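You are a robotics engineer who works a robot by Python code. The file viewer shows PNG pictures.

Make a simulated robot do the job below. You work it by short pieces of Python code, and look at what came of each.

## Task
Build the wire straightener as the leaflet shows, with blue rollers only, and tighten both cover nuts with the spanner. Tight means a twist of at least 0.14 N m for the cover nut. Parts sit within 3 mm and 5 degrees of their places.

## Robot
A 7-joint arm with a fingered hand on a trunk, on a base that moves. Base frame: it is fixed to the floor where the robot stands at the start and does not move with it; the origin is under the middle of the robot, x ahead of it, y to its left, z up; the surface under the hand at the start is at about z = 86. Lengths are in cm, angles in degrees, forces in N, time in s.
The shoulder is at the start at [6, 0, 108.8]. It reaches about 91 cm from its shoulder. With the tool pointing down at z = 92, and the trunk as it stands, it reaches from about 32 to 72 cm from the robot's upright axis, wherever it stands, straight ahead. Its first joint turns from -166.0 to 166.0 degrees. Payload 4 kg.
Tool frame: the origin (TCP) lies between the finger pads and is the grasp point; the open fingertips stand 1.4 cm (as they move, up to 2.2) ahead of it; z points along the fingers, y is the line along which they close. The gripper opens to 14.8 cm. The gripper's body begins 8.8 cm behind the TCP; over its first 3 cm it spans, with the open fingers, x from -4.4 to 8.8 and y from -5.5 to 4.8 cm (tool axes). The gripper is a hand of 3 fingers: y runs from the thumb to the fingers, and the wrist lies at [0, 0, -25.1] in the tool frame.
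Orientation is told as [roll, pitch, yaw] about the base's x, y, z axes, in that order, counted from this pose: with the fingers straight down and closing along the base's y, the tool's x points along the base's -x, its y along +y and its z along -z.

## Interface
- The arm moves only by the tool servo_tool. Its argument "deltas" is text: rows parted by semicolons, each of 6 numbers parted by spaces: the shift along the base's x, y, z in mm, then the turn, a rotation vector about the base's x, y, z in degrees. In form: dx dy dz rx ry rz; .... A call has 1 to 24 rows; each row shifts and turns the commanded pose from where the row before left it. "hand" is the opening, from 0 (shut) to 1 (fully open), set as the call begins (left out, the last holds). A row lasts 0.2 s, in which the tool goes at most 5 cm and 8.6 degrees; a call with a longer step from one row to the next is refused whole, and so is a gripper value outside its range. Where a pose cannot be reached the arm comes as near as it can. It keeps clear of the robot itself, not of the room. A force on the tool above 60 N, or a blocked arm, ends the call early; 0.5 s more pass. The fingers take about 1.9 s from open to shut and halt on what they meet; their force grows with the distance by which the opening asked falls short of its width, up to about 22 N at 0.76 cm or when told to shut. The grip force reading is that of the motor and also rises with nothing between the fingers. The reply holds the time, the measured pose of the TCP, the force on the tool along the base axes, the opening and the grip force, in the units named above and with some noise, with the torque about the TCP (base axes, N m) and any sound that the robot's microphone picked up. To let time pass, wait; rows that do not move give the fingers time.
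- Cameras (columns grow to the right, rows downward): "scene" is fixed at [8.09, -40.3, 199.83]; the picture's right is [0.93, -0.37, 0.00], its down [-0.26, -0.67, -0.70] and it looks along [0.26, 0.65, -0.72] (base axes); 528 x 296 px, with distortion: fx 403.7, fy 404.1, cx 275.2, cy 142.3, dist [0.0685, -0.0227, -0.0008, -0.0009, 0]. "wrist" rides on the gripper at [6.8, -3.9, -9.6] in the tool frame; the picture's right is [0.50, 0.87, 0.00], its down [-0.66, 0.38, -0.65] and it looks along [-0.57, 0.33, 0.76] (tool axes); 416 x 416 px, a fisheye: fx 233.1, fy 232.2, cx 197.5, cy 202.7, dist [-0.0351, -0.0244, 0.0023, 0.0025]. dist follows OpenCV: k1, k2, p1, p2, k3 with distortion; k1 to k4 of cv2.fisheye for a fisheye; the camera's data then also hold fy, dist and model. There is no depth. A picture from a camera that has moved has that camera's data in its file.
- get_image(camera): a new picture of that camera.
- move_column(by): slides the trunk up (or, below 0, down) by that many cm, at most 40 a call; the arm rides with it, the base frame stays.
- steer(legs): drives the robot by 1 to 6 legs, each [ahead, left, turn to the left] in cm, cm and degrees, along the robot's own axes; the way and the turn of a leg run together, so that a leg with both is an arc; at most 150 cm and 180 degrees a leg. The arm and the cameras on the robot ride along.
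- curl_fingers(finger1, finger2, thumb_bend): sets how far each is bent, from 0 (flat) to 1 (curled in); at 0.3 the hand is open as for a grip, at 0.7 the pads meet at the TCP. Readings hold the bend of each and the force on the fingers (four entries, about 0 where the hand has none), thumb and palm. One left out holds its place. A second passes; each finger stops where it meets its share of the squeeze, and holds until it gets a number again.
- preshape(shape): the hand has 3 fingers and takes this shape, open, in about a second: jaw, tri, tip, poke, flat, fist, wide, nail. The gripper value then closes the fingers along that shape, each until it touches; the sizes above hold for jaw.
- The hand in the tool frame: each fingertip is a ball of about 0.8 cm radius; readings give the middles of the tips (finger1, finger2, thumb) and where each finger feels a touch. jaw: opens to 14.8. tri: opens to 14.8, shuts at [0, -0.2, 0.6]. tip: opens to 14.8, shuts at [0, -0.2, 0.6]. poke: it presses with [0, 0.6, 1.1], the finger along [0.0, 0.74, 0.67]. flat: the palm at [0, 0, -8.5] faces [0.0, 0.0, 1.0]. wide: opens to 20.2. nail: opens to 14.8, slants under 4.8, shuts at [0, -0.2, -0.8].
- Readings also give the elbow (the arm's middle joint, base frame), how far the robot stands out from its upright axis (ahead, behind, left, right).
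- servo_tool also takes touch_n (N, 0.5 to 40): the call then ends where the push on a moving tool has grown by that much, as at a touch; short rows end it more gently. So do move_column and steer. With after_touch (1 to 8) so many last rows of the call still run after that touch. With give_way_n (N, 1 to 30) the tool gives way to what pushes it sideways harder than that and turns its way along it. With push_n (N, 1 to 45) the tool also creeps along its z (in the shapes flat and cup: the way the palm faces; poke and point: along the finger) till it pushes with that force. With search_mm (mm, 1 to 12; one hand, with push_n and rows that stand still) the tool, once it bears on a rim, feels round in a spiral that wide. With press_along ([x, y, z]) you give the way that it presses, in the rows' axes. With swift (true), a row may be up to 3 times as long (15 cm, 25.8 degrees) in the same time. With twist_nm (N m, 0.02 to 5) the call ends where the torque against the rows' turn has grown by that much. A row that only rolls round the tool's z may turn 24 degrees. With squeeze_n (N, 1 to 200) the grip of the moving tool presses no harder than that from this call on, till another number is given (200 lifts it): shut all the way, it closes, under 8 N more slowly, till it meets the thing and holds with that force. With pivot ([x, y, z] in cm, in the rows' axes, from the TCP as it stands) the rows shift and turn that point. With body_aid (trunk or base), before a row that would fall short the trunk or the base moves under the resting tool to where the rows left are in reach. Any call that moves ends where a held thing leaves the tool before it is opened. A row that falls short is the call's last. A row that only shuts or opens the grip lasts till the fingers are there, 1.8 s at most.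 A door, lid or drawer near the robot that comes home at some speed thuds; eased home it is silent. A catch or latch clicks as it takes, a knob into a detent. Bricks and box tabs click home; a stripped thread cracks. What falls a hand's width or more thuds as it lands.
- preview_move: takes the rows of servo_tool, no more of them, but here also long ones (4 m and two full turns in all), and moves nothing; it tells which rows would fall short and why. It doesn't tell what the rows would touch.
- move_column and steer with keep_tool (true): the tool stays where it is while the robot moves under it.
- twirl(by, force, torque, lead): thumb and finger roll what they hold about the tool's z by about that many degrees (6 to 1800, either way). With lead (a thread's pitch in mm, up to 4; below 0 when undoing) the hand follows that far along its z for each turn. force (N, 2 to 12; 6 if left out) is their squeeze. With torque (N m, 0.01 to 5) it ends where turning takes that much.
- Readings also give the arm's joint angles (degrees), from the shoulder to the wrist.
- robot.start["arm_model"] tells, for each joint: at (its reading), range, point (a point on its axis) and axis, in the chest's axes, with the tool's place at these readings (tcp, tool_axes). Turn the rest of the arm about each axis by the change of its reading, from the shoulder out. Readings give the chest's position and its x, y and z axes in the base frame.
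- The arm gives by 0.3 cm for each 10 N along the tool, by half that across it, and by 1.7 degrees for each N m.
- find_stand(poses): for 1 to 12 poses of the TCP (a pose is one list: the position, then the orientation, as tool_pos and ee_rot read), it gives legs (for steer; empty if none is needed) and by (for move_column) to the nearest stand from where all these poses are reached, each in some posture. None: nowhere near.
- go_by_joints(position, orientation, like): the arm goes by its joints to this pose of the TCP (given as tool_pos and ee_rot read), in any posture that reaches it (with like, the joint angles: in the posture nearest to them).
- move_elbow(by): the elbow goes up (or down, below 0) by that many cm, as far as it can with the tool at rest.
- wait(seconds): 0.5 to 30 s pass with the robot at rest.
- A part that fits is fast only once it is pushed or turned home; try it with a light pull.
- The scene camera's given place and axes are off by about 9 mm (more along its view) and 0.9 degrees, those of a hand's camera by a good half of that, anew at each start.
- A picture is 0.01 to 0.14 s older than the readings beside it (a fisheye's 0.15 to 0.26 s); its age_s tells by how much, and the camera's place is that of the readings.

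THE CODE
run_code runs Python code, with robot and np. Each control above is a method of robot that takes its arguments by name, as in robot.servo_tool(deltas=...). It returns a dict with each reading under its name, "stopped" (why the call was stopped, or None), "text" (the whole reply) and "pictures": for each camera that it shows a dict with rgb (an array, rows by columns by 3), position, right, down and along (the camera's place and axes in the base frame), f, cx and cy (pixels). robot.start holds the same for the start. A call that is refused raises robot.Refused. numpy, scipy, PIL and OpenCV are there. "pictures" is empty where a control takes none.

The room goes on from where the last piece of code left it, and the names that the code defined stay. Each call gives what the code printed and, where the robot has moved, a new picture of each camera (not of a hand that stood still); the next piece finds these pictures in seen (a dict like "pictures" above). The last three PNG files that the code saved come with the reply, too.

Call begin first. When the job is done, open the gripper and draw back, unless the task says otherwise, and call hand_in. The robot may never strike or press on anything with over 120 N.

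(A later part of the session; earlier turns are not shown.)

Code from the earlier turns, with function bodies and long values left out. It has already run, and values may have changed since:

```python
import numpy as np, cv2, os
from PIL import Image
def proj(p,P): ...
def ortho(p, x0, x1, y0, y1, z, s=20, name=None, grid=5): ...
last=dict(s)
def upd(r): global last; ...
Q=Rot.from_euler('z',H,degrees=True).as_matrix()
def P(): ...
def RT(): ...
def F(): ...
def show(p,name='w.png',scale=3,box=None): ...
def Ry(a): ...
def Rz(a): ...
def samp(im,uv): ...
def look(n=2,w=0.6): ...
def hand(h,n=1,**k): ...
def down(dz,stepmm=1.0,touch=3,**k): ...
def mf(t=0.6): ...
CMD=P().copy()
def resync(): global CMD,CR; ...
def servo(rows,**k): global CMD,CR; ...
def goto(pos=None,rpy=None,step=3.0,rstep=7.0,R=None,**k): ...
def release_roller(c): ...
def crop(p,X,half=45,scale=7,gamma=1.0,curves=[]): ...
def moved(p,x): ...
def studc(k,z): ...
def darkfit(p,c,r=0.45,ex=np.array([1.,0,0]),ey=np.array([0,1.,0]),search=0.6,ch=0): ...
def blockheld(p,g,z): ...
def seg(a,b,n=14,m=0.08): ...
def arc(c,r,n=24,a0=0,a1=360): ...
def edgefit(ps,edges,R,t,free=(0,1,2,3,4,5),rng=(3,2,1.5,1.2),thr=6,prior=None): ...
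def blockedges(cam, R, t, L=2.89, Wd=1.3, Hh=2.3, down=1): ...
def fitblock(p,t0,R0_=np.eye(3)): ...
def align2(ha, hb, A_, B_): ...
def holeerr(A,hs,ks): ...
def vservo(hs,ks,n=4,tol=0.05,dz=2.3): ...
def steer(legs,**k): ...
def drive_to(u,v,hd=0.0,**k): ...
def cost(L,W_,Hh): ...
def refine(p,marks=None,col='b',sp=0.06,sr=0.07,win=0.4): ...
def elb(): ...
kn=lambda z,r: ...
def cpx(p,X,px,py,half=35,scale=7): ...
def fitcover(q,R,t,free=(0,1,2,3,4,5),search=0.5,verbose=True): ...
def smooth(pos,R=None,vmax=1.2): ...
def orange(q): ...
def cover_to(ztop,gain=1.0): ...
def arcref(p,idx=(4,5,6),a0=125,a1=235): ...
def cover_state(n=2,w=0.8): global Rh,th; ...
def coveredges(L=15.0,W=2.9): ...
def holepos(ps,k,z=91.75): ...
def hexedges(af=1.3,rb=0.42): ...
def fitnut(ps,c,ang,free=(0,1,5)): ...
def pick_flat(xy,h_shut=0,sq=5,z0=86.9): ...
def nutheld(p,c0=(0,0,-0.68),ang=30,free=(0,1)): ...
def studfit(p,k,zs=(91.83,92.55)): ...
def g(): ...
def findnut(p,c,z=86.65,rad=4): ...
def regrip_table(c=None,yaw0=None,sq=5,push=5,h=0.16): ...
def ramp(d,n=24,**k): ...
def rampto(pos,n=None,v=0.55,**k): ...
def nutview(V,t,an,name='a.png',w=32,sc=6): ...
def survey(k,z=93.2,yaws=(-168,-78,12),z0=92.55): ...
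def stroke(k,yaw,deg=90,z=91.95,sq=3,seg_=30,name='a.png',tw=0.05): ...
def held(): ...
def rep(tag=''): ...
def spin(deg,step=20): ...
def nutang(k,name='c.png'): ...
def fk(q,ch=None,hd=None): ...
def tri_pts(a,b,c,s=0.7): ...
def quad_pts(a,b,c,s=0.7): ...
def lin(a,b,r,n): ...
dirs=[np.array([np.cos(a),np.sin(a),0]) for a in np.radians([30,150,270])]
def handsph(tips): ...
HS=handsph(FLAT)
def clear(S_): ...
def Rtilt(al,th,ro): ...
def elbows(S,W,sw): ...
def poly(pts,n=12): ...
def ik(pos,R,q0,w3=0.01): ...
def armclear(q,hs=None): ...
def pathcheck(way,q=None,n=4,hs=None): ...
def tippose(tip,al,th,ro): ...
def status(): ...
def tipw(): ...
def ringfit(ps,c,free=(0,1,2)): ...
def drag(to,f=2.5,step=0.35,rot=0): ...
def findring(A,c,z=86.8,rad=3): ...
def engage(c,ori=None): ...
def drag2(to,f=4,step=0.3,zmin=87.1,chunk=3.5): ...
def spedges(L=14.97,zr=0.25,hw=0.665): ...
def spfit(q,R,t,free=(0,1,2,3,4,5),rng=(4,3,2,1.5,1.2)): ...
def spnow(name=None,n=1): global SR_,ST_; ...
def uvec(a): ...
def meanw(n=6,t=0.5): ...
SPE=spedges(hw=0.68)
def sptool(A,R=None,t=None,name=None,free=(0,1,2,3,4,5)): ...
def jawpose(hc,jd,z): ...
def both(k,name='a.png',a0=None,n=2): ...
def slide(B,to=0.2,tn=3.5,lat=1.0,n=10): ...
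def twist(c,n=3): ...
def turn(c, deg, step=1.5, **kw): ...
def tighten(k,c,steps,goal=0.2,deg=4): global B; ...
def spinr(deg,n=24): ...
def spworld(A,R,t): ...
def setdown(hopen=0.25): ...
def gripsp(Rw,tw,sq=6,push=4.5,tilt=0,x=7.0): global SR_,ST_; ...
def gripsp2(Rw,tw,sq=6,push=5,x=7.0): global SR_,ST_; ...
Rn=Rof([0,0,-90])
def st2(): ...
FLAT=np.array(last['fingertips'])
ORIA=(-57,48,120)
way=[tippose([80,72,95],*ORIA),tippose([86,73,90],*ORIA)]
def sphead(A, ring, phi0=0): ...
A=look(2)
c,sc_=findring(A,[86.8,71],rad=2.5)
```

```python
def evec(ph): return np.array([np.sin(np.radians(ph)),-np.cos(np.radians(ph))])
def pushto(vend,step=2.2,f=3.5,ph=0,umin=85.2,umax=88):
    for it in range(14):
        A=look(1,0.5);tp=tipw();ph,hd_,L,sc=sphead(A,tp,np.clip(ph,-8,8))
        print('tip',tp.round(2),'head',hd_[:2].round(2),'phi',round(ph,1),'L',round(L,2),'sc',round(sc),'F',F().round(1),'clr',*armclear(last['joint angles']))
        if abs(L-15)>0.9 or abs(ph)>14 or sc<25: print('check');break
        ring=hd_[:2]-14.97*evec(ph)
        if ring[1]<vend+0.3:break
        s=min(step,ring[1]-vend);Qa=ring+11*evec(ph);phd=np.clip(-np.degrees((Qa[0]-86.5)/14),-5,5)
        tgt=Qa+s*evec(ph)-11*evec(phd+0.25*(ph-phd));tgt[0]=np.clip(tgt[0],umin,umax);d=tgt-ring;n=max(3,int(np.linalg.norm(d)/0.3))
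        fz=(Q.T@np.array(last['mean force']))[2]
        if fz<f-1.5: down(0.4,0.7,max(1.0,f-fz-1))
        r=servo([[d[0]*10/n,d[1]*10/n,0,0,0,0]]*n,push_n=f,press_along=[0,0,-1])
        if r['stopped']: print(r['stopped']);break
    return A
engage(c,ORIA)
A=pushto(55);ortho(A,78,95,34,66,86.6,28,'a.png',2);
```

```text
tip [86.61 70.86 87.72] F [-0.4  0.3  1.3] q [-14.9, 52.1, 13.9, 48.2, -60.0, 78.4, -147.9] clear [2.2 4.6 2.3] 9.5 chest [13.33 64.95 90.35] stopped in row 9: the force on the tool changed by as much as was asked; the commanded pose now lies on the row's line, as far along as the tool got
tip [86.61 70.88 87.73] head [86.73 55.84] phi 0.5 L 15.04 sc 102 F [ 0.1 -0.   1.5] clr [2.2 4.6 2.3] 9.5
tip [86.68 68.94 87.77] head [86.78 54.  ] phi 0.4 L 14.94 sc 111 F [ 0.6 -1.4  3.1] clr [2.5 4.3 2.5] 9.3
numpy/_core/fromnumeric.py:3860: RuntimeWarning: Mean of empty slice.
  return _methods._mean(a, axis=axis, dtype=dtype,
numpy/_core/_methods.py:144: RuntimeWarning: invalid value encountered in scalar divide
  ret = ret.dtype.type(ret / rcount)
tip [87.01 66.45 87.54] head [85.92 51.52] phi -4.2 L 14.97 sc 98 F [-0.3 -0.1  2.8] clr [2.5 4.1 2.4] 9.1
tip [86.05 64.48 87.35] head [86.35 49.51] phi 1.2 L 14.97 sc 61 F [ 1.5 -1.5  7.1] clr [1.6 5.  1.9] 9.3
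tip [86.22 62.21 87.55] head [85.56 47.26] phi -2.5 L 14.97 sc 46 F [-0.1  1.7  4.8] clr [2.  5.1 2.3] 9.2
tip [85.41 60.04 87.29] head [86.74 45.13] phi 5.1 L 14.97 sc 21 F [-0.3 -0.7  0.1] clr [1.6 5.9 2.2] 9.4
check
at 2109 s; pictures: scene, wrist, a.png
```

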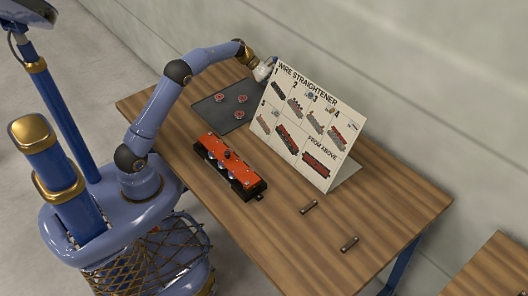

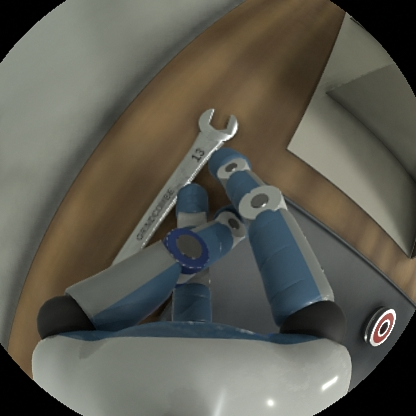

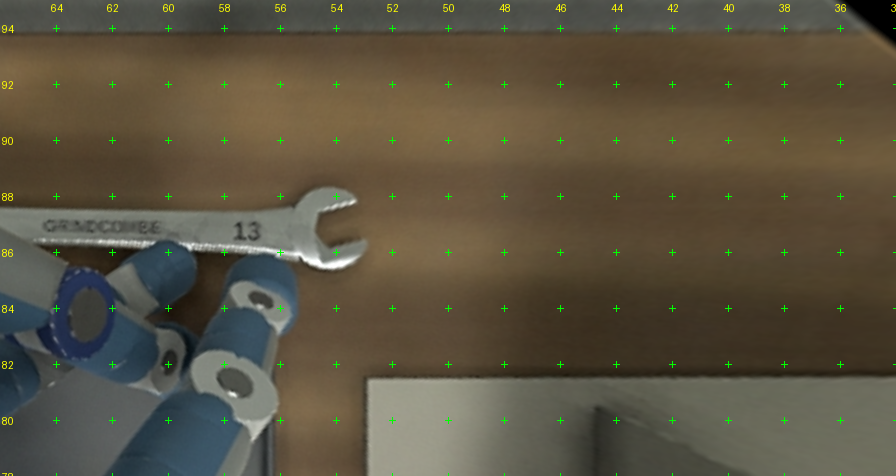

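```python
def sphead2(A,ring,phi0=0):
    best=None
    for ph in np.arange(phi0-9,phi0+9.1,1.5):
        Rw=Rz(ph-90)@Ry(0.9);tw=np.r_[ring[:2]+14.97*evec(ph),86.4]
        try: R2,t2,e,n=edgefit(A,SPE[:4],Rw,tw,free=(0,1),rng=(4,3,2,1.5),thr=18)
        except Exception: continue
        if n>=25 and (best is None or e/n**2<best[0]): best=(e/n**2,t2,e,n)
    if best is None: return None
    v=best[1][:2]-ring[:2];return np.degrees(np.arctan2(v[0],-v[1])),best[1],np.linalg.norm(v),best[3]
import warnings;warnings.filterwarnings('ignore')
def preload(f=4):
    for i in range(5):
        fz=mf(0.5)[2]
        if fz>f+4: servo([[0,0,0.7,0,0,0]]*2);return
        if fz>=f-0.7:return
        servo([[0,0,-0.6,0,0,0]]*2)
def pushto(vend,step=2.2,f=4,ph=0,umin=85.3,umax=88):
    for it in range(14):
        preload(f);A=look(1,0.5);tp=tipw();s_=sphead2(A,tp,np.clip(ph,-8,8))
        if s_ is None: print('head not found',tp.round(2));break
        ph,hd_,L,n=s_
        print('tip',tp.round(2),'head',hd_[:2].round(2),'phi',round(ph,1),'L',round(L,2),'n',n,'F',(Q.T@np.array(last['mean force'])).round(1),'clr',*armclear(last['joint angles']))
        if abs(L-15)>0.8 or abs(ph)>14: print('check');break
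        ring=hd_[:2]-14.97*evec(ph)
        if ring[1]<vend+0.3:break
        s=min(step,ring[1]-vend);Qa=ring+11*evec(ph);phd=np.clip(-np.degrees((Qa[0]-86.5)/14),-5,5)
        tgt=Qa+s*evec(ph)-11*evec(phd+0.3*(ph-phd));tgt[0]=np.clip(tgt[0],umin,umax);d=tgt-ring;n=max(4,int(np.linalg.norm(d)/0.25))
        cz=CMD[2];r=ramp([d[0],d[1],0],n,touch_n=12)
        if r['stopped']: print(r['stopped']);break
    return A
resync();ramp([-0.3,0,3.2],5)
p_,R_=tippose([86,71.3,90],*ORIA);goto(p_,R=R_,step=1.5);status()
A=look(2);c,sc_=findring(A,[86.9,69],rad=2);print(c,sc_)
engage(c,ORIA)
A=pushto(55);ortho(A,78,95,34,66,86.6,28,'a.png',2);
```

```text
tip [85.74 71.24 89.96] F [ 0.1  0.5 -0.3] q [-15.8, 49.6, 13.1, 48.3, -58.5, 79.9, -149.5] clear [4.3 5.4 4.8] 10.0 chest [13.35 64.95 90.35] None
[86.975 68.925] 70.08270342318998
tip [87.09 68.91 87.44] F [0.3 0.1 1.5] q [-13.5, 50.9, 12.3, 50.3, -58.8, 75.8, -148.5] clear [2.4 4.2 2.3] 9.3 chest [13.34 64.94 90.35] stopped in row 9: the force on the tool changed by as much as was asked; the commanded pose now lies on the row's line, as far along as the tool got
tip [87.05 68.82 87.39] head [86.71 53.72] phi -1.3 L 15.1 n 41 F [0.6 0.2 8.6] clr [2.3 4.1 2.1] 9.3
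tip [87.02 66.87 86.92] head [84.3 52.1] phi -10.4 L 15.01 n 44 F [0.8 1.6 5.6] clr [2.1 4.3 1.9] 9.2
tip [85.09 64.59 87.  ] head [82.26 49.77] phi -10.8 L 15.09 n 42 F [1.3 0.7 3.6] clr [1.2 5.9 1.8] 9.7
head not found [85.52 62.72 86.88]
at 2135 s; pictures: scene, wrist, a.png
```

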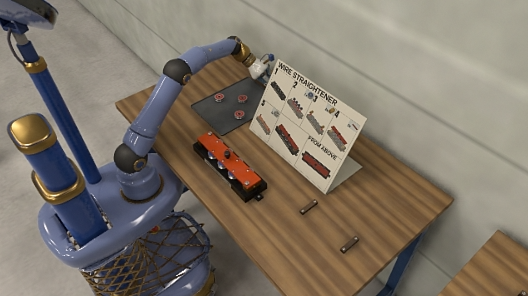

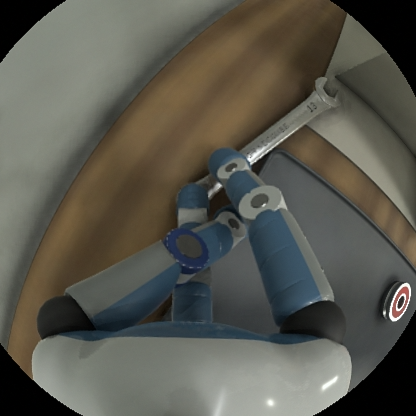

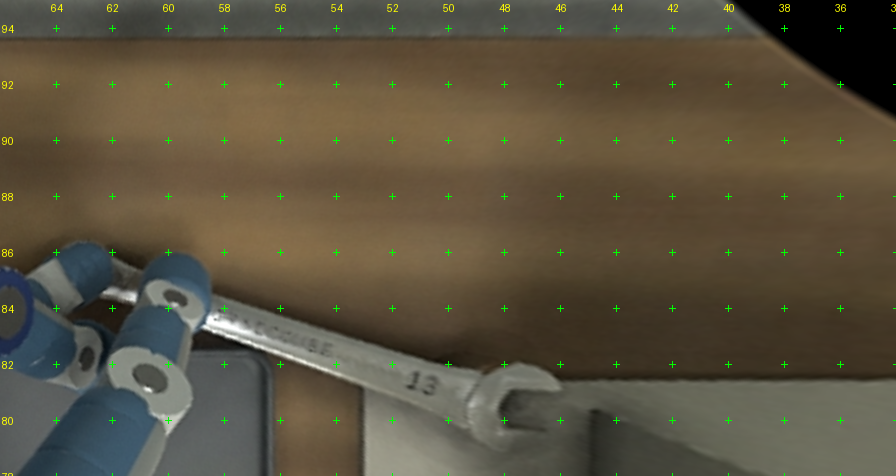

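```python
print(mf().round(1),last['finger forces'],last['fingertips'],last['touch'])
r=ramp([1.3,3.7,0.05],12,touch_n=10);print(mf().round(1),tipw().round(2))
A=look(1);a_=ortho(A,78,95,42,76,86.6,24,None,2)
preload(3)
r=ramp([1.2,3.7,0],12,touch_n=10);print(mf().round(1),tipw().round(2));status()
A=look(1);b_=ortho(A,78,95,42,76,86.6,24,None,2)
Image.fromarray(np.vstack([a_,b_])).save('a.png')
```

```text
[0.3 0.7 1.8] [0.1, 5.1, 0.0, 0.1, 0.0, 0.0] [[1.24, 1.2, 1.49], [-1.44, 0.88, 1.54], [0.0, 3.44, -1.14]] [None, [-1.6, 1.1, 1.34], None]
[ 0.5 -0.3  2. ] [86.92 66.62 87.34]
[-0.3 -1.   3.2] [88.14 70.3  87.12]
tip [88.14 70.3  87.12] F [-0.7 -0.2  3. ] q [-15.2, 55.2, 11.6, 42.7, -58.1, 77.9, -150.9] clear [2.8 3.1 1.9] 9.1 chest [13.32 64.94 90.35] None
at 2145 s; pictures: scene, wrist, a.png
```

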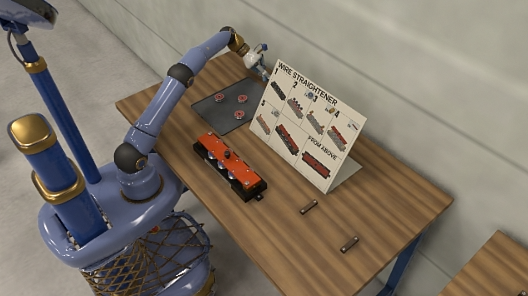

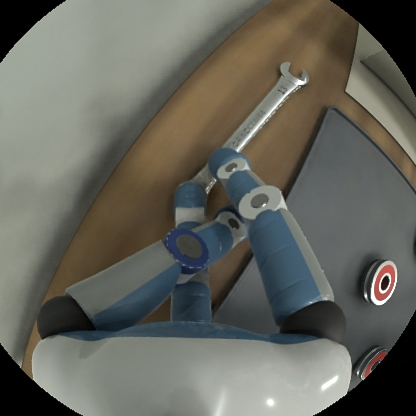

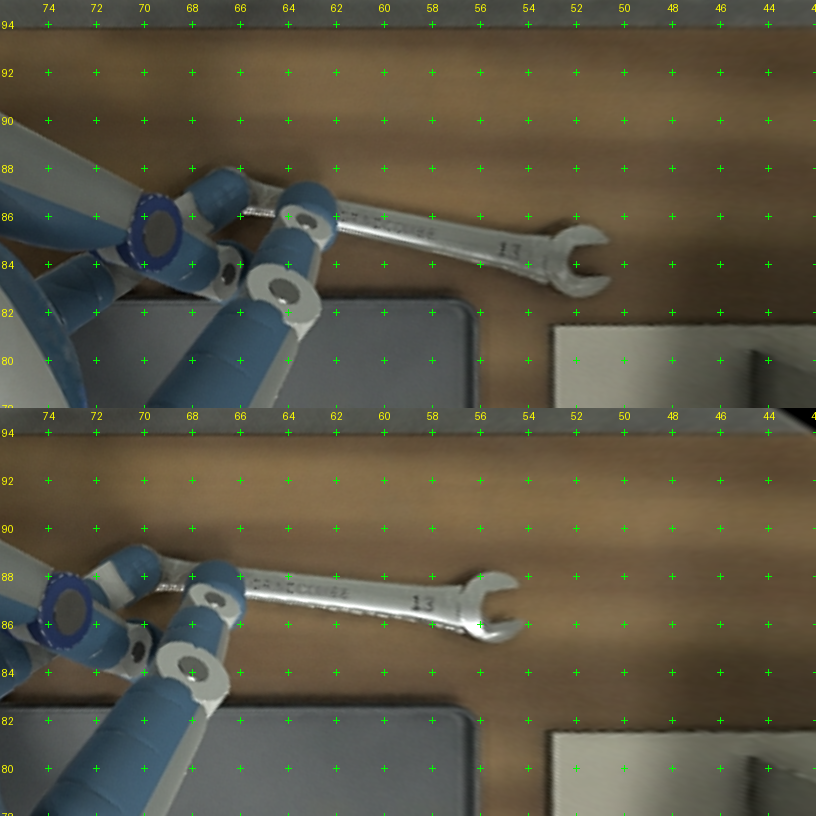

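```python
resync();ramp([-0.8,-0.3,4.5],6);status()
HS=np.vstack([HS[:22],lin(dirs[0]*3.9+[0,0,-8.5],dirs[0]*2.7+[0,0,-3],1.3,4),lin(dirs[1]*3.9+[0,0,-8.5],dirs[1]*2.7+[0,0,-3],1.3,4),lin([0,-3.9,-8.5],[0,-0.3,-3.9],1.3,4),lin([0,-0.3,-3.9],[0,3.44,-1.1],1.0,4)])
for ori in ((-62,47,30),(-66,50,30),(-66,52,25)):
    print(ori);q=np.array([-15,45,0,55,-50,80,110.])
    for tip in ([88.1,70.3,87.3],[86.8,60,87.3],[86.4,46,87.3],[86.3,42,87.3],[86.2,40,87.3]):
        p_,R_=tippose(tip,*ori);q,e=ik(p_,R_,q);print(tip,q.round(0),round(e,2),*armclear(q),round((R_@(FLAT[0]-FLAT[1]))[2],2))
```

```text
tip [87.37 69.71 91.57] F [ 0.2  0.9 -0.1] q [-15.3, 52.8, 11.9, 39.6, -57.1, 81.3, -155.3] clear [6.  3.8 6.2] 9.4 chest [13.34 64.94 90.35] None
(-62, 47, 30)
[88.1, 70.3, 87.3] [-21.  71.   0.  13. -47.  88. 110.] 0.44 [ 3.4 -0.3  3. ] 6.3 1.22
[86.8, 60, 87.3] [-12.  52.  -0.  49. -48.  71. 118.] 0.0 [2.9 0.5 3.1] 8.6 1.22
[86.4, 46, 87.3] [  1.  48.   0.  58. -49.  59. 111.] 0.0 [3.8 0.9 3.1] 6.6 1.22
[86.3, 42, 87.3] [  5.  48.  -0.  57. -48.  56. 108.] 0.0 [2.8 1.  3.1] 2.9 1.22
[86.2, 40, 87.3] [  7.  48.  -0.  57. -47.  55. 107.] 0.0 [1.7 1.1 3.1] 1.1 1.22
(-66, 50, 30)
[88.1, 70.3, 87.3] [-22.  72.   0.  13. -50.  89. 114.] 1.04 [ 3.  -0.3  2.7] 5.7 1.28
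[86.8, 60, 87.3] [-13.  56.  -0.  44. -51.  76. 121.] 0.0 [ 2.8 -0.2  2.9] 8.2 1.28
[86.4, 46, 87.3] [ -0.  50.   0.  55. -52.  62. 117.] 0.0 [3.7 0.2 2.9] 6.7 1.28
[86.3, 42, 87.3] [  4.  50.  -0.  55. -52.  60. 114.] 0.0 [3.1 0.3 2.9] 4.2 1.28
[86.2, 40, 87.3] [  5.  50.  -0.  54. -52.  58. 112.] 0.0 [2.1 0.4 2.9] 2.4 1.28
(-66, 52, 25)
[88.1, 70.3, 87.3] [-22.  73.   0.  13. -52.  89. 110.] 0.93 [ 3.  -0.1  2.6] 5.3 1.16
[86.8, 60, 87.3] [-14.  56.  -0.  45. -53.  75. 118.] 0.0 [2.8 0.1 2.8] 8.4 1.16
[86.4, 46, 87.3] [ -1.  50.   0.  57. -55.  62. 115.] 0.0 [3.5 0.5 2.8] 6.9 1.16
[86.3, 42, 87.3] [  3.  50.  -0.  57. -55.  59. 112.] 0.0 [3.1 0.6 2.8] 4.8 1.16
[86.2, 40, 87.3] [  5.  50.  -0.  57. -55.  57. 111.] 0.0 [2.1 0.7 2.8] 3.0 1.16
at 2146 s; pictures: scene, wrist
```

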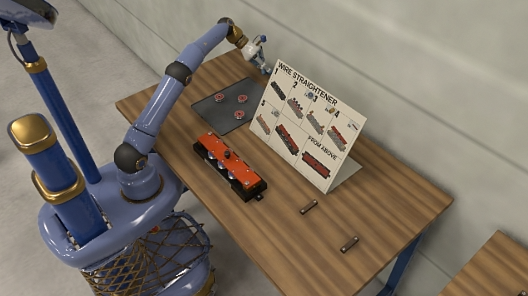

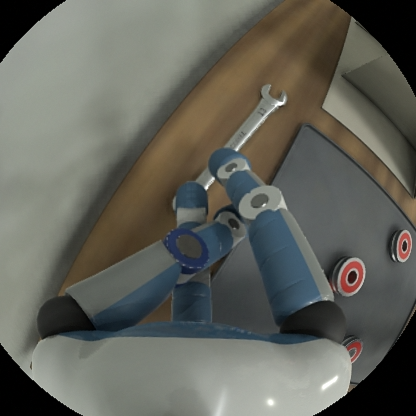

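```python
for ori in ((-42,45,28),(-50,48,26),(-54,50,24),(-57,52,22)):
    print(ori);q=np.array([-15,45,0,55,-50,80,110.])
    for tip in ([88.1,70.3,87.3],[86.4,54,87.3],[86.2,46,87.3],[86.2,42,87.3],[86.2,40,87.3]):
        p_,R_=tippose(tip,*ori);q,e=ik(p_,R_,q);print(tip,q.round(0),round(e,2),*armclear(q),round((R_@(FLAT[0]-FLAT[1]))[2],2))
```

```text
(-42, 45, 28)
[88.1, 70.3, 87.3] [-19.  47.   0.  58. -46.  59. 108.] 0.0 [3.4 3.6 3.2] 10.7 1.12
[86.4, 54, 87.3] [ -3.  37.  -0.  76. -47.  43. 102.] 0.0 [2.8 5.3 3.2] 10.2 1.12
[86.2, 46, 87.3] [  5.  37.  -0.  76. -44.  37.  94.] 0.0 [2.  5.5 3.2] 2.5 1.12
[86.2, 42, 87.3] [ 10.  38.  -0.  74. -41.  35.  88.] 0.0 [-1.8  5.5  3.2] -1.5 1.12
[86.2, 40, 87.3] [ 12.  38.  -0.  73. -39.  34.  85.] 0.0 [-3.8  5.5  3.2] -3.5 1.12
(-50, 48, 26)
[88.1, 70.3, 87.3] [-21.  52.   0.  49. -49.  68. 112.] 0.0 [3.4 2.2 3.1] 10.3 1.12
[86.4, 54, 87.3] [ -5.  40.  -0.  72. -53.  50. 110.] 0.0 [2.6 3.9 3.1] 9.7 1.12
[86.2, 46, 87.3] [  3.  40.  -0.  73. -52.  44. 105.] 0.0 [3.4 4.1 3.1] 5.0 1.12
[86.2, 42, 87.3] [  7.  40.  -0.  72. -51.  41. 101.] 0.0 [0.7 4.1 3.1] 1.0 1.12
[86.2, 40, 87.3] [  9.  41.  -0.  71. -50.  40.  98.] 0.0 [-1.2  4.1  3.1] -0.9 1.12
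(-54, 50, 24)
[88.1, 70.3, 87.3] [-21.  56.   0.  43. -51.  73. 112.] 0.0 [3.4 1.6 3. ] 10.0 1.09
[86.4, 54, 87.3] [ -7.  42.  -0.  69. -55.  54. 113.] 0.0 [2.6 3.3 3. ] 9.4 1.09
[86.2, 46, 87.3] [  1.  41.   0.  71. -56.  47. 109.] 0.0 [3.  3.5 3. ] 6.2 1.09
[86.2, 42, 87.3] [  5.  42.  -0.  70. -55.  45. 105.] 0.0 [1.8 3.5 3. ] 2.4 1.09
[86.2, 40, 87.3] [  8.  42.  -0.  69. -54.  43. 103.] 0.0 [0.4 3.5 3. ] 0.4 1.09
(-57, 52, 22)
[88.1, 70.3, 87.3] [-22.  60.   0.  38. -53.  77. 111.] 0.0 [3.3 1.1 2.9] 9.9 1.06
[86.4, 54, 87.3] [ -8.  44.  -0.  67. -58.  57. 115.] 0.0 [2.5 2.8 2.9] 9.2 1.06
[86.2, 46, 87.3] [  0.  43.   0.  70. -59.  50. 111.] 0.0 [2.6 3.  2.9] 7.2 1.06
[86.2, 42, 87.3] [  4.  43.  -0.  69. -58.  47. 108.] 0.0 [2.1 3.  2.9] 3.4 1.06
[86.2, 40, 87.3] [  6.  44.  -0.  68. -58.  46. 107.] 0.0 [1.  3.  2.9] 1.5 1.06
at 2146 s; pictures: none, as the robot has not moved
```

```python
ORIB=(-50,48,26)
p_,R_=tippose([79,72,96],-57,40,120);goto(p_,R=R_,step=1.5,rstep=5)
goto([68,72,100],[0,0,65],step=2,rstep=5);status()
spin(-235,15);status()
way=[tippose([78,72,96],*ORIB),tippose([85.5,72.5,90.5],*ORIB)]
pathcheck(way,n=2)
for p_,R_ in way: goto(p_,R=R_,step=1.5,rstep=5);status()
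A=look(2);c,sc_=findring(A,[88,70.3],rad=2);print(c,sc_);ortho(A,78,95,48,80,86.8,28,'a.png',2);show(A,'b.png',2)
```

```text
tip [67.82 73.68 98.65] F [-0.2 -0.9 -1.5] q [5.8, 25.0, 22.7, 63.0, -9.5, 93.7, -140.5] clear [10.9 20.6 14.2] 12.6 chest [13.33 64.95 90.35] None
tip [66.54 70.78 98.54] F [ 0.5  0.4 -0.2] q [-17.6, 24.4, -15.3, 63.1, 6.5, 93.2, 84.1] clear [11.8 17.6 14. ] 13.5 chest [13.34 64.94 90.35] None
[73.3 72.9 98.4] [-18.  25.  -0.  68. -23.  79.  99.] 0.0 [11.5 15.2 13.7] 13.6
[78.6 74.  96.9] [-26.  31.  -0.  72. -50.  71. 117.] 0.0 [10.6 12.3 11.8] 13.6
-
[82.3 74.2 94.2] [-25.  39.   0.  64. -50.  70. 115.] 0.0 [8.4 8.5 9. ] 12.6
[86.1 74.5 91.4] [-23.  47.   0.  53. -49.  71. 113.] 0.0 [5.7 4.8 6.3] 11.4
-
tip [78.07 71.89 95.93] F [-0.3 -0.7 -1. ] q [-42.1, 32.8, -25.9, 72.2, -34.9, 65.0, 109.4] clear [10.5 12.2 11.7] 14.6 chest [13.34 64.94 90.35] None
tip [85.32 72.34 90.46] F [-0.2 -0.   0.3] q [-34.0, 48.7, -23.4, 53.7, -30.1, 65.2, 106.0] clear [5.6 4.9 6.2] 12.6 chest [13.33 64.95 90.35] None
[87.925 70.075] 71.99787732323483
at 2159 s; pictures: scene, wrist, a.png, b.png
```

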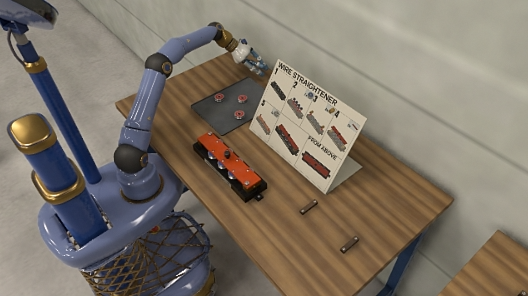

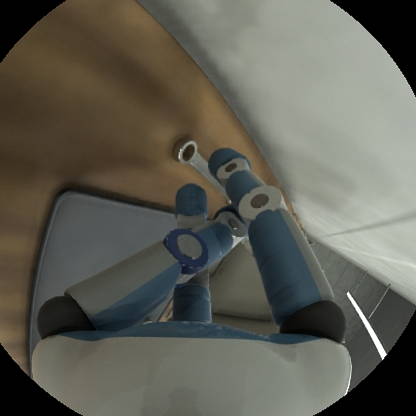

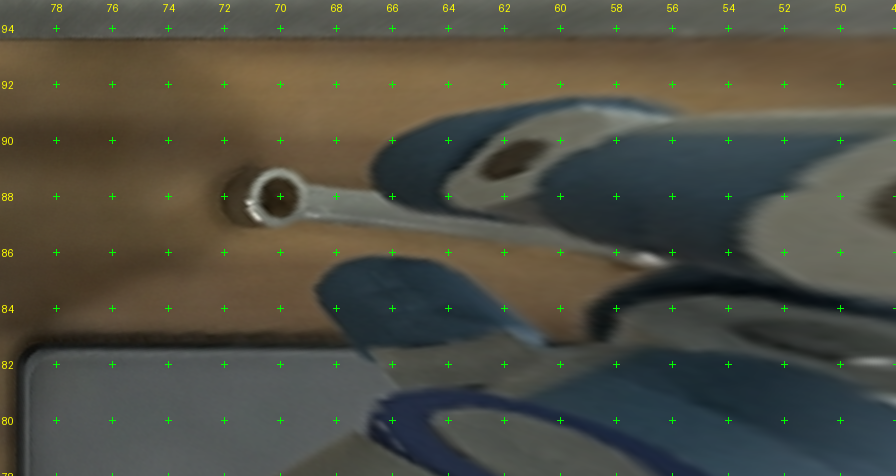

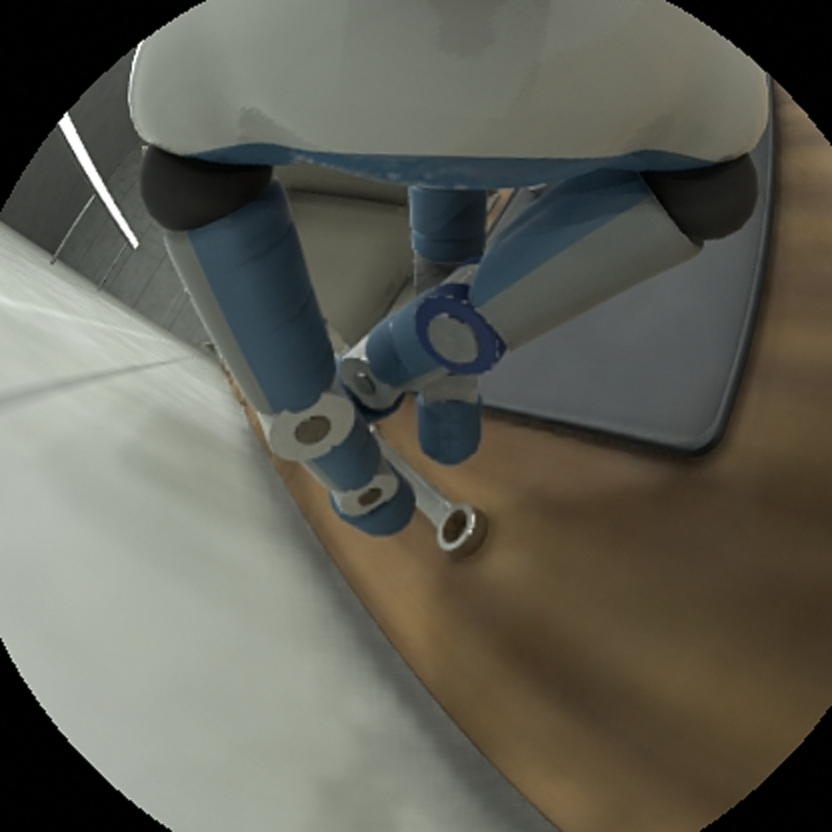

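```python
def peek(c,ori,name=None,dv=-3,z=96,u=85):
    p_,R_=tippose([u,max(c[1]+dv,45),z],*ori);goto(p_,R=R_,step=1.5,rstep=4)
    A=look(2);c2,sc_=findring(A,c,rad=2.5)
    s_=sphead2(A,c2,0) or sphead2(A,c2,14) or sphead2(A,c2,-14)
    print('ring',c2.round(2),round(sc_),'head',None if s_ is None else (round(s_[0],1),s_[1].round(2),round(s_[2],2),s_[3]),'clr',*armclear(last['joint angles']))
    im=ortho(A,78,95,c2[1]-22,c2[1]+6,86.6,24,name,2)
    return c2,s_,im,A
c,s_,im,A=peek(c,ORIB,'a.png');show(A,'b.png',2)
```

```text
ring [88.   70.25] 82 head (np.float64(-5.1), array([86.66, 55.33, 86.4 ]), np.float64(14.98), 42) clr [11.1  5.3 11.7] 12.5
at 2161 s; pictures: scene, wrist, a.png, b.png
```

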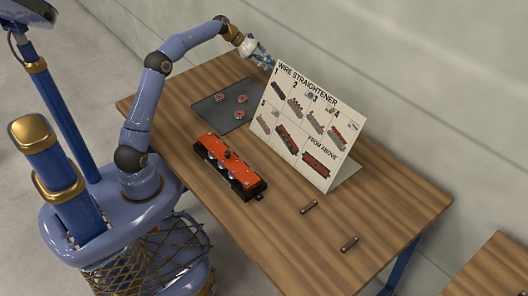

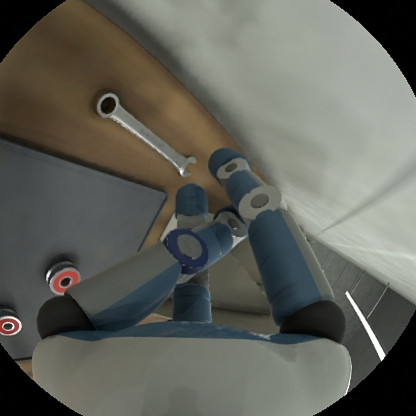

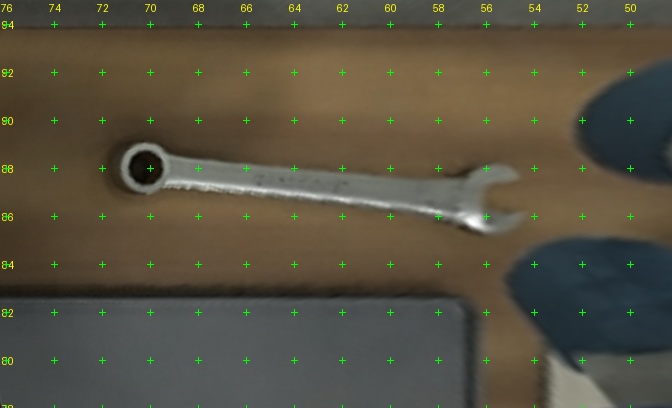

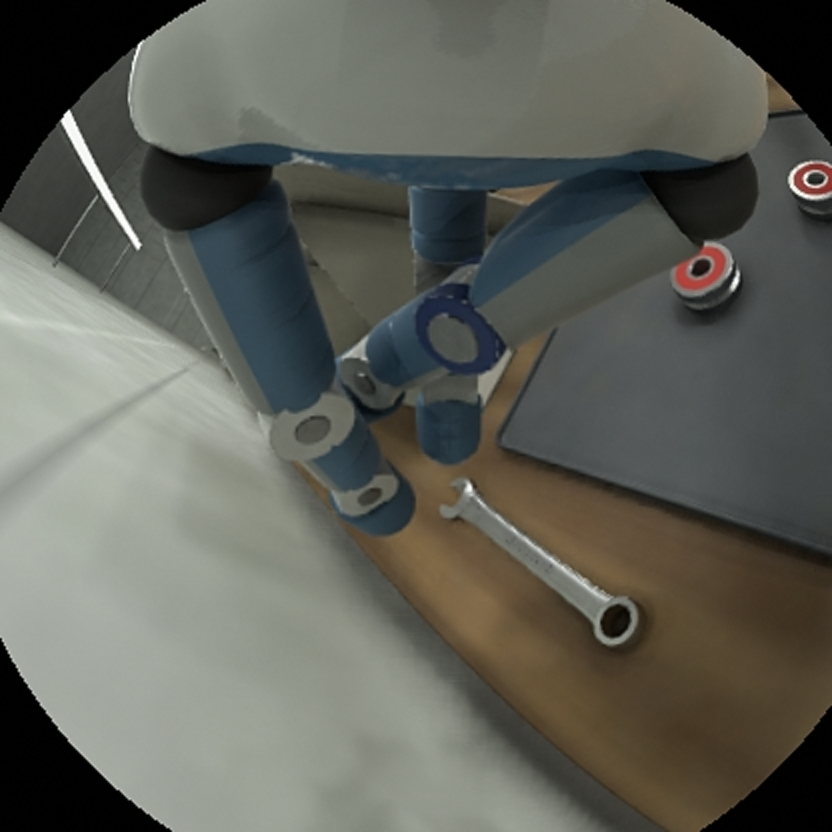

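```python
def cycle(c,ph,ori,s=4.5,f=3,ut=86.6):
    p_,R_=tippose([c[0]-0.3,c[1]+0.3,90],*ori);goto(p_,R=R_,step=1.5,rstep=4)
    engage(c,ori);preload(f);t0=tipw();print(' in ring',t0.round(2),mf().round(1))
    Qa=c+11*evec(ph);phd=np.clip(-np.degrees((Qa[0]-ut)/14),-4,4);r1=Qa-11*evec(phd);r1[0]=np.clip(r1[0],85.2,88)
    d=r1-c
    if np.linalg.norm(d)>0.15: ramp([d[0],d[1],0],max(3,int(np.linalg.norm(d)/0.2)),touch_n=10)
    e=(Qa-r1)/np.linalg.norm(Qa-r1)
    for i in range(2):
        preload(f);r=ramp([*(e*s/2),0],10,touch_n=10);print(' ',tipw().round(2),F().round(1),r['stopped'])
        if r['stopped']:break
    c1=tipw()[:2];ramp([0,0,2.5],4);return c1
c1=cycle(c,s_[0],ORIB)
c,s_,im,A=peek(c1,ORIB,'a.png')
```

```text
tip [87.95 70.18 87.38] F [0.5 0.4 1.7] q [-30.8, 53.5, -23.9, 50.7, -29.1, 61.9, 105.5] clear [3.3 2.4 3.1] 11.7 chest [13.34 64.94 90.35] stopped in row 8: the force on the tool changed by as much as was asked; the commanded pose now lies on the row's line, as far along as the tool got
 in ring [88.21 70.37 87.16] [-0.2 -0.9  3.7]
  [87.28 68.03 87.22] [0.2 0.7 4.7] None
  [87.35 66.17 87.31] [0.9 0.4 2.6] None
ring [87.03 65.64] 70 head (np.float64(-14.8), array([83.19, 51.08, 86.4 ]), np.float64(15.05), 37) clr [11.2  5.3 11.8] 12.3
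at 2180 s; pictures: scene, wrist, a.png
```

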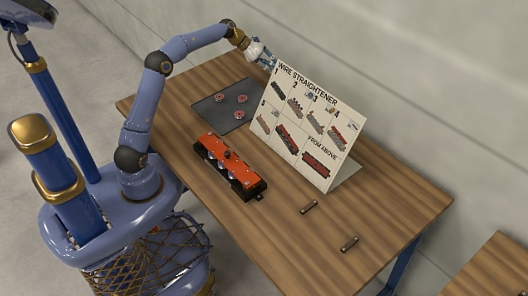

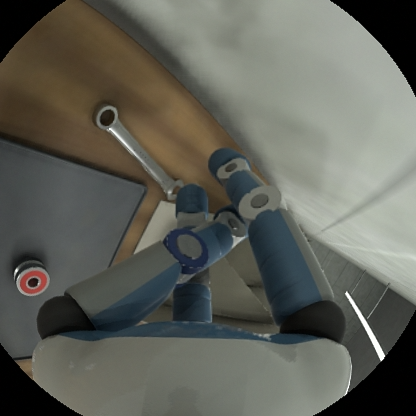

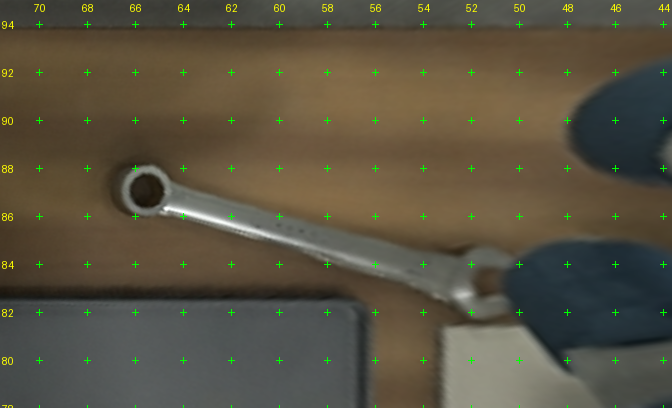

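```python
p_,R_=tippose([c[0]-0.3,c[1]+0.3,90],*ORIB);goto(p_,R=R_,step=1.5,rstep=4)
engage(c,ORIB);preload(3)
for i in range(2):
    r=ramp([-0.15,2.3,0],10,touch_n=10);print(tipw().round(2),F().round(1),r['stopped']);preload(3)
c1=tipw()[:2];ramp([0,0,2.5],4)
c,s_,im,A=peek(c1,ORIB,'a.png')
def vpose(ring,al,th,z=87.05,back=1.15):
    # roll chosen so that both fingertips are level
    ro=min(np.arange(-15,15,0.5),key=lambda r_:abs((Rtilt(al,th,r_)@(FLAT[0]-FLAT[1]))[2]));R=Rtilt(al,th,ro)
    d=(R@(FLAT[0]-FLAT[1]))[:2];d/=np.linalg.norm(d);n=np.array([d[1],-d[0]])
    mid=np.r_[np.array(ring[:2])-back*n,z];return mid-R@(FLAT[0]+FLAT[1])/2,R,n
for al,th in ((-52,46),(-60,48),(-66,50)):
    print(al,th,vpose([86.5,60],al,th)[2]);q=np.array([-15,45,0,55,-50,80,100.])
    for rg in ([86.7,70.5],[86.5,64],[86.4,54],[86.2,46],[86.2,42],[86.2,40]):
        p_,R_,_=vpose(rg,al,th);q,e=ik(p_,R_,q);print(rg,q.round(0),round(e,2),*armclear(q))
```

```text
tip [87.13 65.85 87.24] F [ 0.4 -0.3  3.1] q [-29.6, 48.5, -25.8, 60.9, -29.3, 55.1, 104.6] clear [2.7 3.3 3. ] 11.8 chest [13.33 64.94 90.35] stopped in row 12: the force on the tool changed by as much as was asked; the commanded pose now lies on the row's line, as far along as the tool got
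[87.25 68.34 87.22] [-0.8 -1.3  3. ] None
[87.29 70.92 87.2 ] [-0.3  0.7  4.8] None
ring [86.46 70.26] 68 head (np.float64(-9.0), array([84.11, 55.35, 86.4 ]), np.float64(15.09), 33) clr [11.3  5.3 11.9] 12.5
-52 46 [ 0.6013497  -0.79898594]
[86.7, 70.5] [-22.  46.   0.  61. -49.  67.  85.] 0.0 [2.  6.7 2.5] 11.3
[86.5, 64] [-16.  42.  -0.  70. -51.  60.  84.] 0.0 [1.9 6.9 2.5] 11.0
[86.4, 54] [ -6.  38.  -0.  77. -52.  51.  80.] 0.0 [2.  7.  2.5] 10.3
[86.2, 46] [  3.  37.  -0.  78. -52.  44.  74.] 0.0 [2.3 7.2 2.5] 5.1
[86.2, 42] [  7.  38.  -0.  77. -50.  42.  70.] 0.0 [0.8 7.2 2.5] 1.1
[86.2, 40] [  9.  38.  -0.  76. -50.  40.  68.] 0.0 [-1.1  7.2  2.5] -0.8
-60 48 [ 0.48424859 -0.87493045]
[86.7, 70.5] [-23.  53.   0.  49. -49.  77.  88.] 0.0 [1.9 6.  2.4] 10.7
[86.5, 64] [-17.  47.  -0.  60. -51.  69.  89.] 0.0 [1.9 6.2 2.4] 10.3
[86.4, 54] [ -8.  43.  -0.  69. -53.  59.  86.] 0.0 [1.9 6.3 2.4] 9.6
[86.2, 46] [  0.  41.   0.  72. -54.  53.  82.] 0.0 [2.2 6.5 2.4] 7.3
[86.2, 42] [  4.  41.  -0.  71. -53.  50.  78.] 0.0 [1.6 6.5 2.4] 3.5
[86.2, 40] [  6.  42.  -0.  71. -53.  49.  77.] 0.0 [0.7 6.5 2.4] 1.6
-66 50 [ 0.39010683 -0.9207696 ]
[86.7, 70.5] [-24.  61.   0.  35. -50.  86.  88.] 0.0 [1.8 4.9 2. ] 10.2
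[86.5, 64] [-18.  53.   0.  51. -52.  77.  91.] 0.0 [1.7 5.1 2. ] 9.7
[86.4, 54] [ -9.  47.  -0.  62. -54.  66.  89.] 0.0 [1.7 5.2 2. ] 8.9
[86.2, 46] [ -1.  45.   0.  66. -55.  60.  86.] 0.0 [1.8 5.4 2. ] 8.1
[86.2, 42] [  3.  45.  -0.  66. -55.  57.  83.] 0.0 [2.1 5.4 2. ] 5.1
[86.2, 40] [  5.  45.  -0.  65. -55.  55.  82.] 0.0 [1.4 5.4 2. ] 3.3
at 2198 s; pictures: scene, wrist, a.png
```

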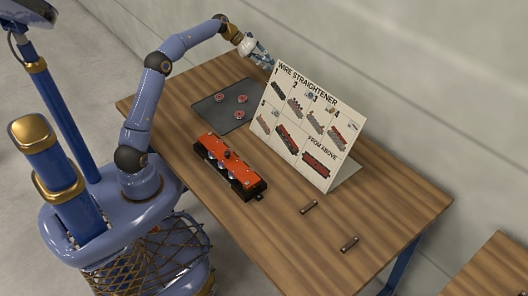

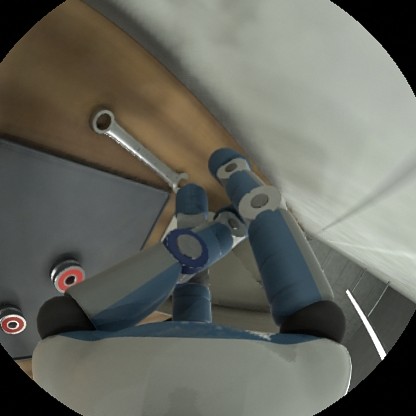

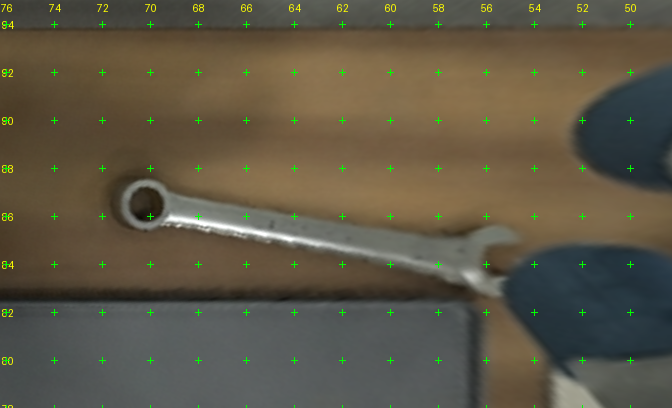

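```python
hj=s_[1][:2]+0.4*evec(s_[0]+15);print(hj)
p_,R_=tippose([hj[0],hj[1],89.5],*ORIB);goto(p_,R=R_,step=1.5,rstep=4)
engage(hj,ORIB)
if tipw()[2]>87.3: down(0.5,1.0,2.0);status()
preload(2.5);print(tipw().round(2))
r=ramp([2.7,0,0],12,touch_n=10);print(tipw().round(2),F().round(1),r['stopped']);ramp([0,0,2.5],4)
c,s_,im,A=peek(c,ORIB,'a.png',dv=-5)
```

```text
[84.14782933 54.95434   ]
tip [84.15 54.8  87.1 ] F [1.3 0.6 1.9] q [-25.4, 39.7, -30.1, 78.7, -31.2, 40.8, 102.1] clear [2.2 6.2 2.8] 11.9 chest [13.33 64.95 90.35] None
[84.21 54.81 86.91]
[86.63 54.89 86.92] [ 0.  -0.5  1.5] None
ring [86.68 70.64] 51 head (np.float64(-0.4), array([86.58, 55.61, 86.4 ]), np.float64(15.03), 44) clr [11.1  5.2 11.7] 12.5
at 2213 s; pictures: scene, wrist, a.png
```

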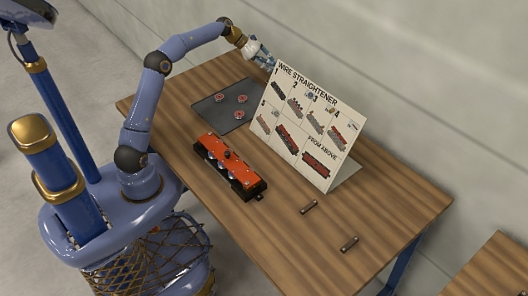

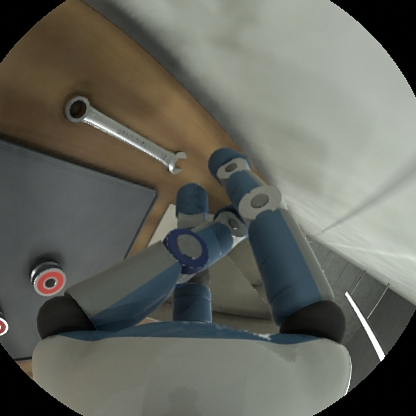

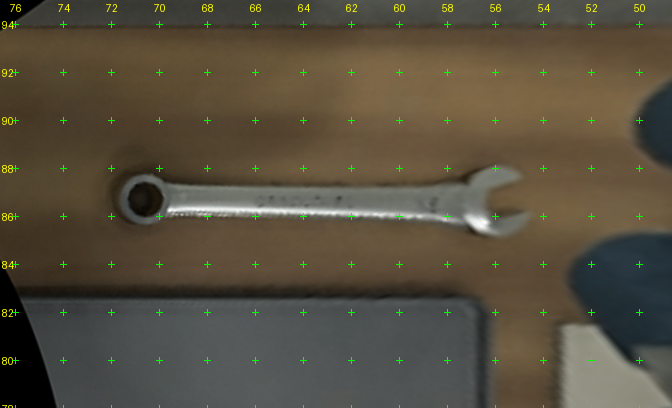

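```python
def tips2():
    t_=np.array(last['fingertips'])[:2]@RT().T+P();return t_
def vpush(c,ph,al=-60,th=48,s=5,ut=86.5,z=87.1):
    Qa=c+11*evec(ph);phd=np.clip(-np.degrees((Qa[0]-ut)/14),-4,4)
    tgt=Qa+s*evec((ph+phd)/2)-11*evec(phd);tgt[0]=np.clip(tgt[0],85.4,88.2)
    p_,R_,n=vpose(c,al,th,z);p0=p_+np.r_[-0.7*n,0]
    goto(p0+[0,0,2.5],R=R_,step=1.5,rstep=4);goto(p0+[0,0,0.7],step=0.6,touch_n=4);upd(robot.wait(seconds=0.5))
    err=(P()-CMD);r=ramp(p0-P(),4,touch_n=3);print(' tips',tips2().round(2).tolist(),r['stopped'])
    dz=z-tips2()[:,2].mean()
    r=ramp(np.r_[p_[:2]-P()[:2],dz*0.7],4,touch_n=5)
    d=tgt-c
    for i in range(2):
        dz=z-tips2()[:,2].mean();r=ramp([d[0]/2,d[1]/2,np.clip(dz*0.6,-0.15,0.15)],8,touch_n=6);print(' ',tips2().round(2).tolist(),F().round(1),r['stopped'],*armclear(last['joint angles']))
        if r['stopped']:break
    c1=tips2()[:,:2].mean(0)+1.15*n;ramp([-0.5*n[0],-0.5*n[1],0.3],3);ramp([0,0,2.2],4);return c1
c1=vpush(c,s_[0]);print(c1)
ORIC=(-60,48,8)
c,s_,im,A=peek(c1,ORIC,'a.png',dv=-5)
```

```text
tips [[87.09, 72.75, 87.03], [84.67, 71.43, 87.01]] None
  [[87.26, 70.03, 87.16], [84.84, 68.71, 87.13]] [-0.3 -0.   0.7] None [2.1 6.2 2.5] 11.9
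  [[87.17, 67.36, 87.02], [84.75, 66.04, 87.0]] [-0.2  0.5 -0.1] None [2.1 6.2 2.6] 11.9
[86.51662968 65.69084201]
ring [86.49 65.92] 52 head (np.float64(0.2), array([86.54, 50.81, 86.4 ]), np.float64(15.1), 35) clr [11.2  4.6 11.7] 11.3
at 2227 s; pictures: scene, wrist, a.png
```

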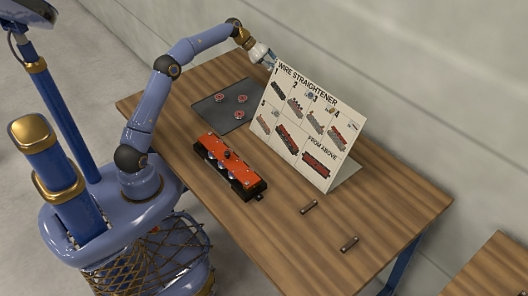

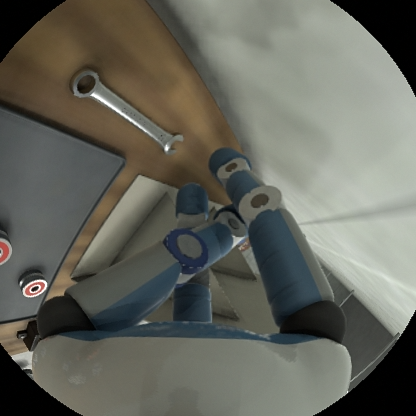

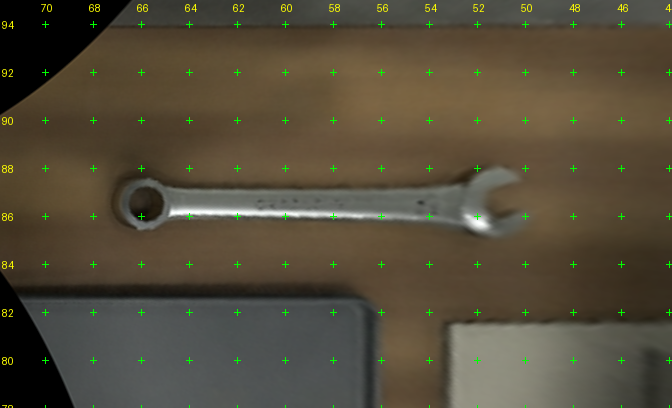

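```python
q=np.array(last['joint angles'])
for v_ in (52,47,45):
    p_,R_=tippose([85.5,v_,96],*ORIC);q,e=ik(p_,R_,q);print(v_,q.round(0),*armclear(q))
ims=[]
for i in range(3):
    if s_ is None or abs(s_[0])>10: break
    c1=vpush(c,s_[0],s=6.3)
    c,s_,im,A=peek(c1,ORIC,None,dv=max(-5,48-c1[1]),u=85.5);ims.append(im)
Image.fromarray(np.vstack(ims)).save('a.png')
```

```text
52 [ -5.  42.  -0.  54. -47.  68.  85.] [ 6.3  4.1 11.6] 9.3
47 [ -0.  41.  -0.  55. -46.  64.  82.] [ 3.6  4.1 11.6] 7.9
45 [  2.  41.  -0.  55. -45.  62.  80.] [ 2.9  4.1 11.6] 5.9
 tips [[86.83, 68.18, 87.13], [84.4, 66.88, 87.11]] None
  [[87.29, 64.43, 87.05], [84.86, 63.12, 87.03]] [ 0.1  0.2 -0.1] None [1.9 6.2 2.4] 11.6
  [[87.24, 61.25, 87.27], [84.91, 59.96, 87.17]] [-0.6  0.7  0.2] None [2.  6.1 2.4] 11.3
ring [86.5  59.82] 61 head (np.float64(-0.7), array([86.32, 44.82, 86.4 ]), np.float64(15.01), 43) clr [ 8.3  4.1 11.7] 10.6
 tips [[87.05, 62.29, 87.0], [84.59, 60.92, 86.98]] None
  [[86.83, 58.28, 87.16], [84.46, 57.01, 87.16]] [-0.1 -0.4  0.5] None [2.1 6.5 2.6] 11.3
  [[86.84, 55.23, 87.27], [84.33, 53.94, 87.29]] [ 0.1 -0.4 -0.1] None [2.  6.7 2.5] 11.1
ring [85.97 53.8 ] 67 head (np.float64(1.3), array([86.31, 38.77, 86.4 ]), np.float64(15.04), 43) clr [ 3.9  4.2 11.7] 9.3
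 tips [[86.27, 56.23, 87.05], [83.76, 54.93, 87.06]] None
  [[86.95, 52.21, 87.31], [84.45, 50.9, 87.32]] [ 0.7 -0.1 -1.2] None [2.2 6.7 2.7] 10.7
  [[87.0, 49.2, 87.22], [84.38, 47.7, 87.15]] [-0.7  0.4  0.9] None [2.2 6.6 2.5] 9.0
ring [86.02 47.87] 64 head (np.float64(0.6), array([86.18, 32.76, 86.4 ]), np.float64(15.11), 43) clr [ 4.   4.  11.6] 8.9
at 2270 s; pictures: scene, wrist, a.png
```

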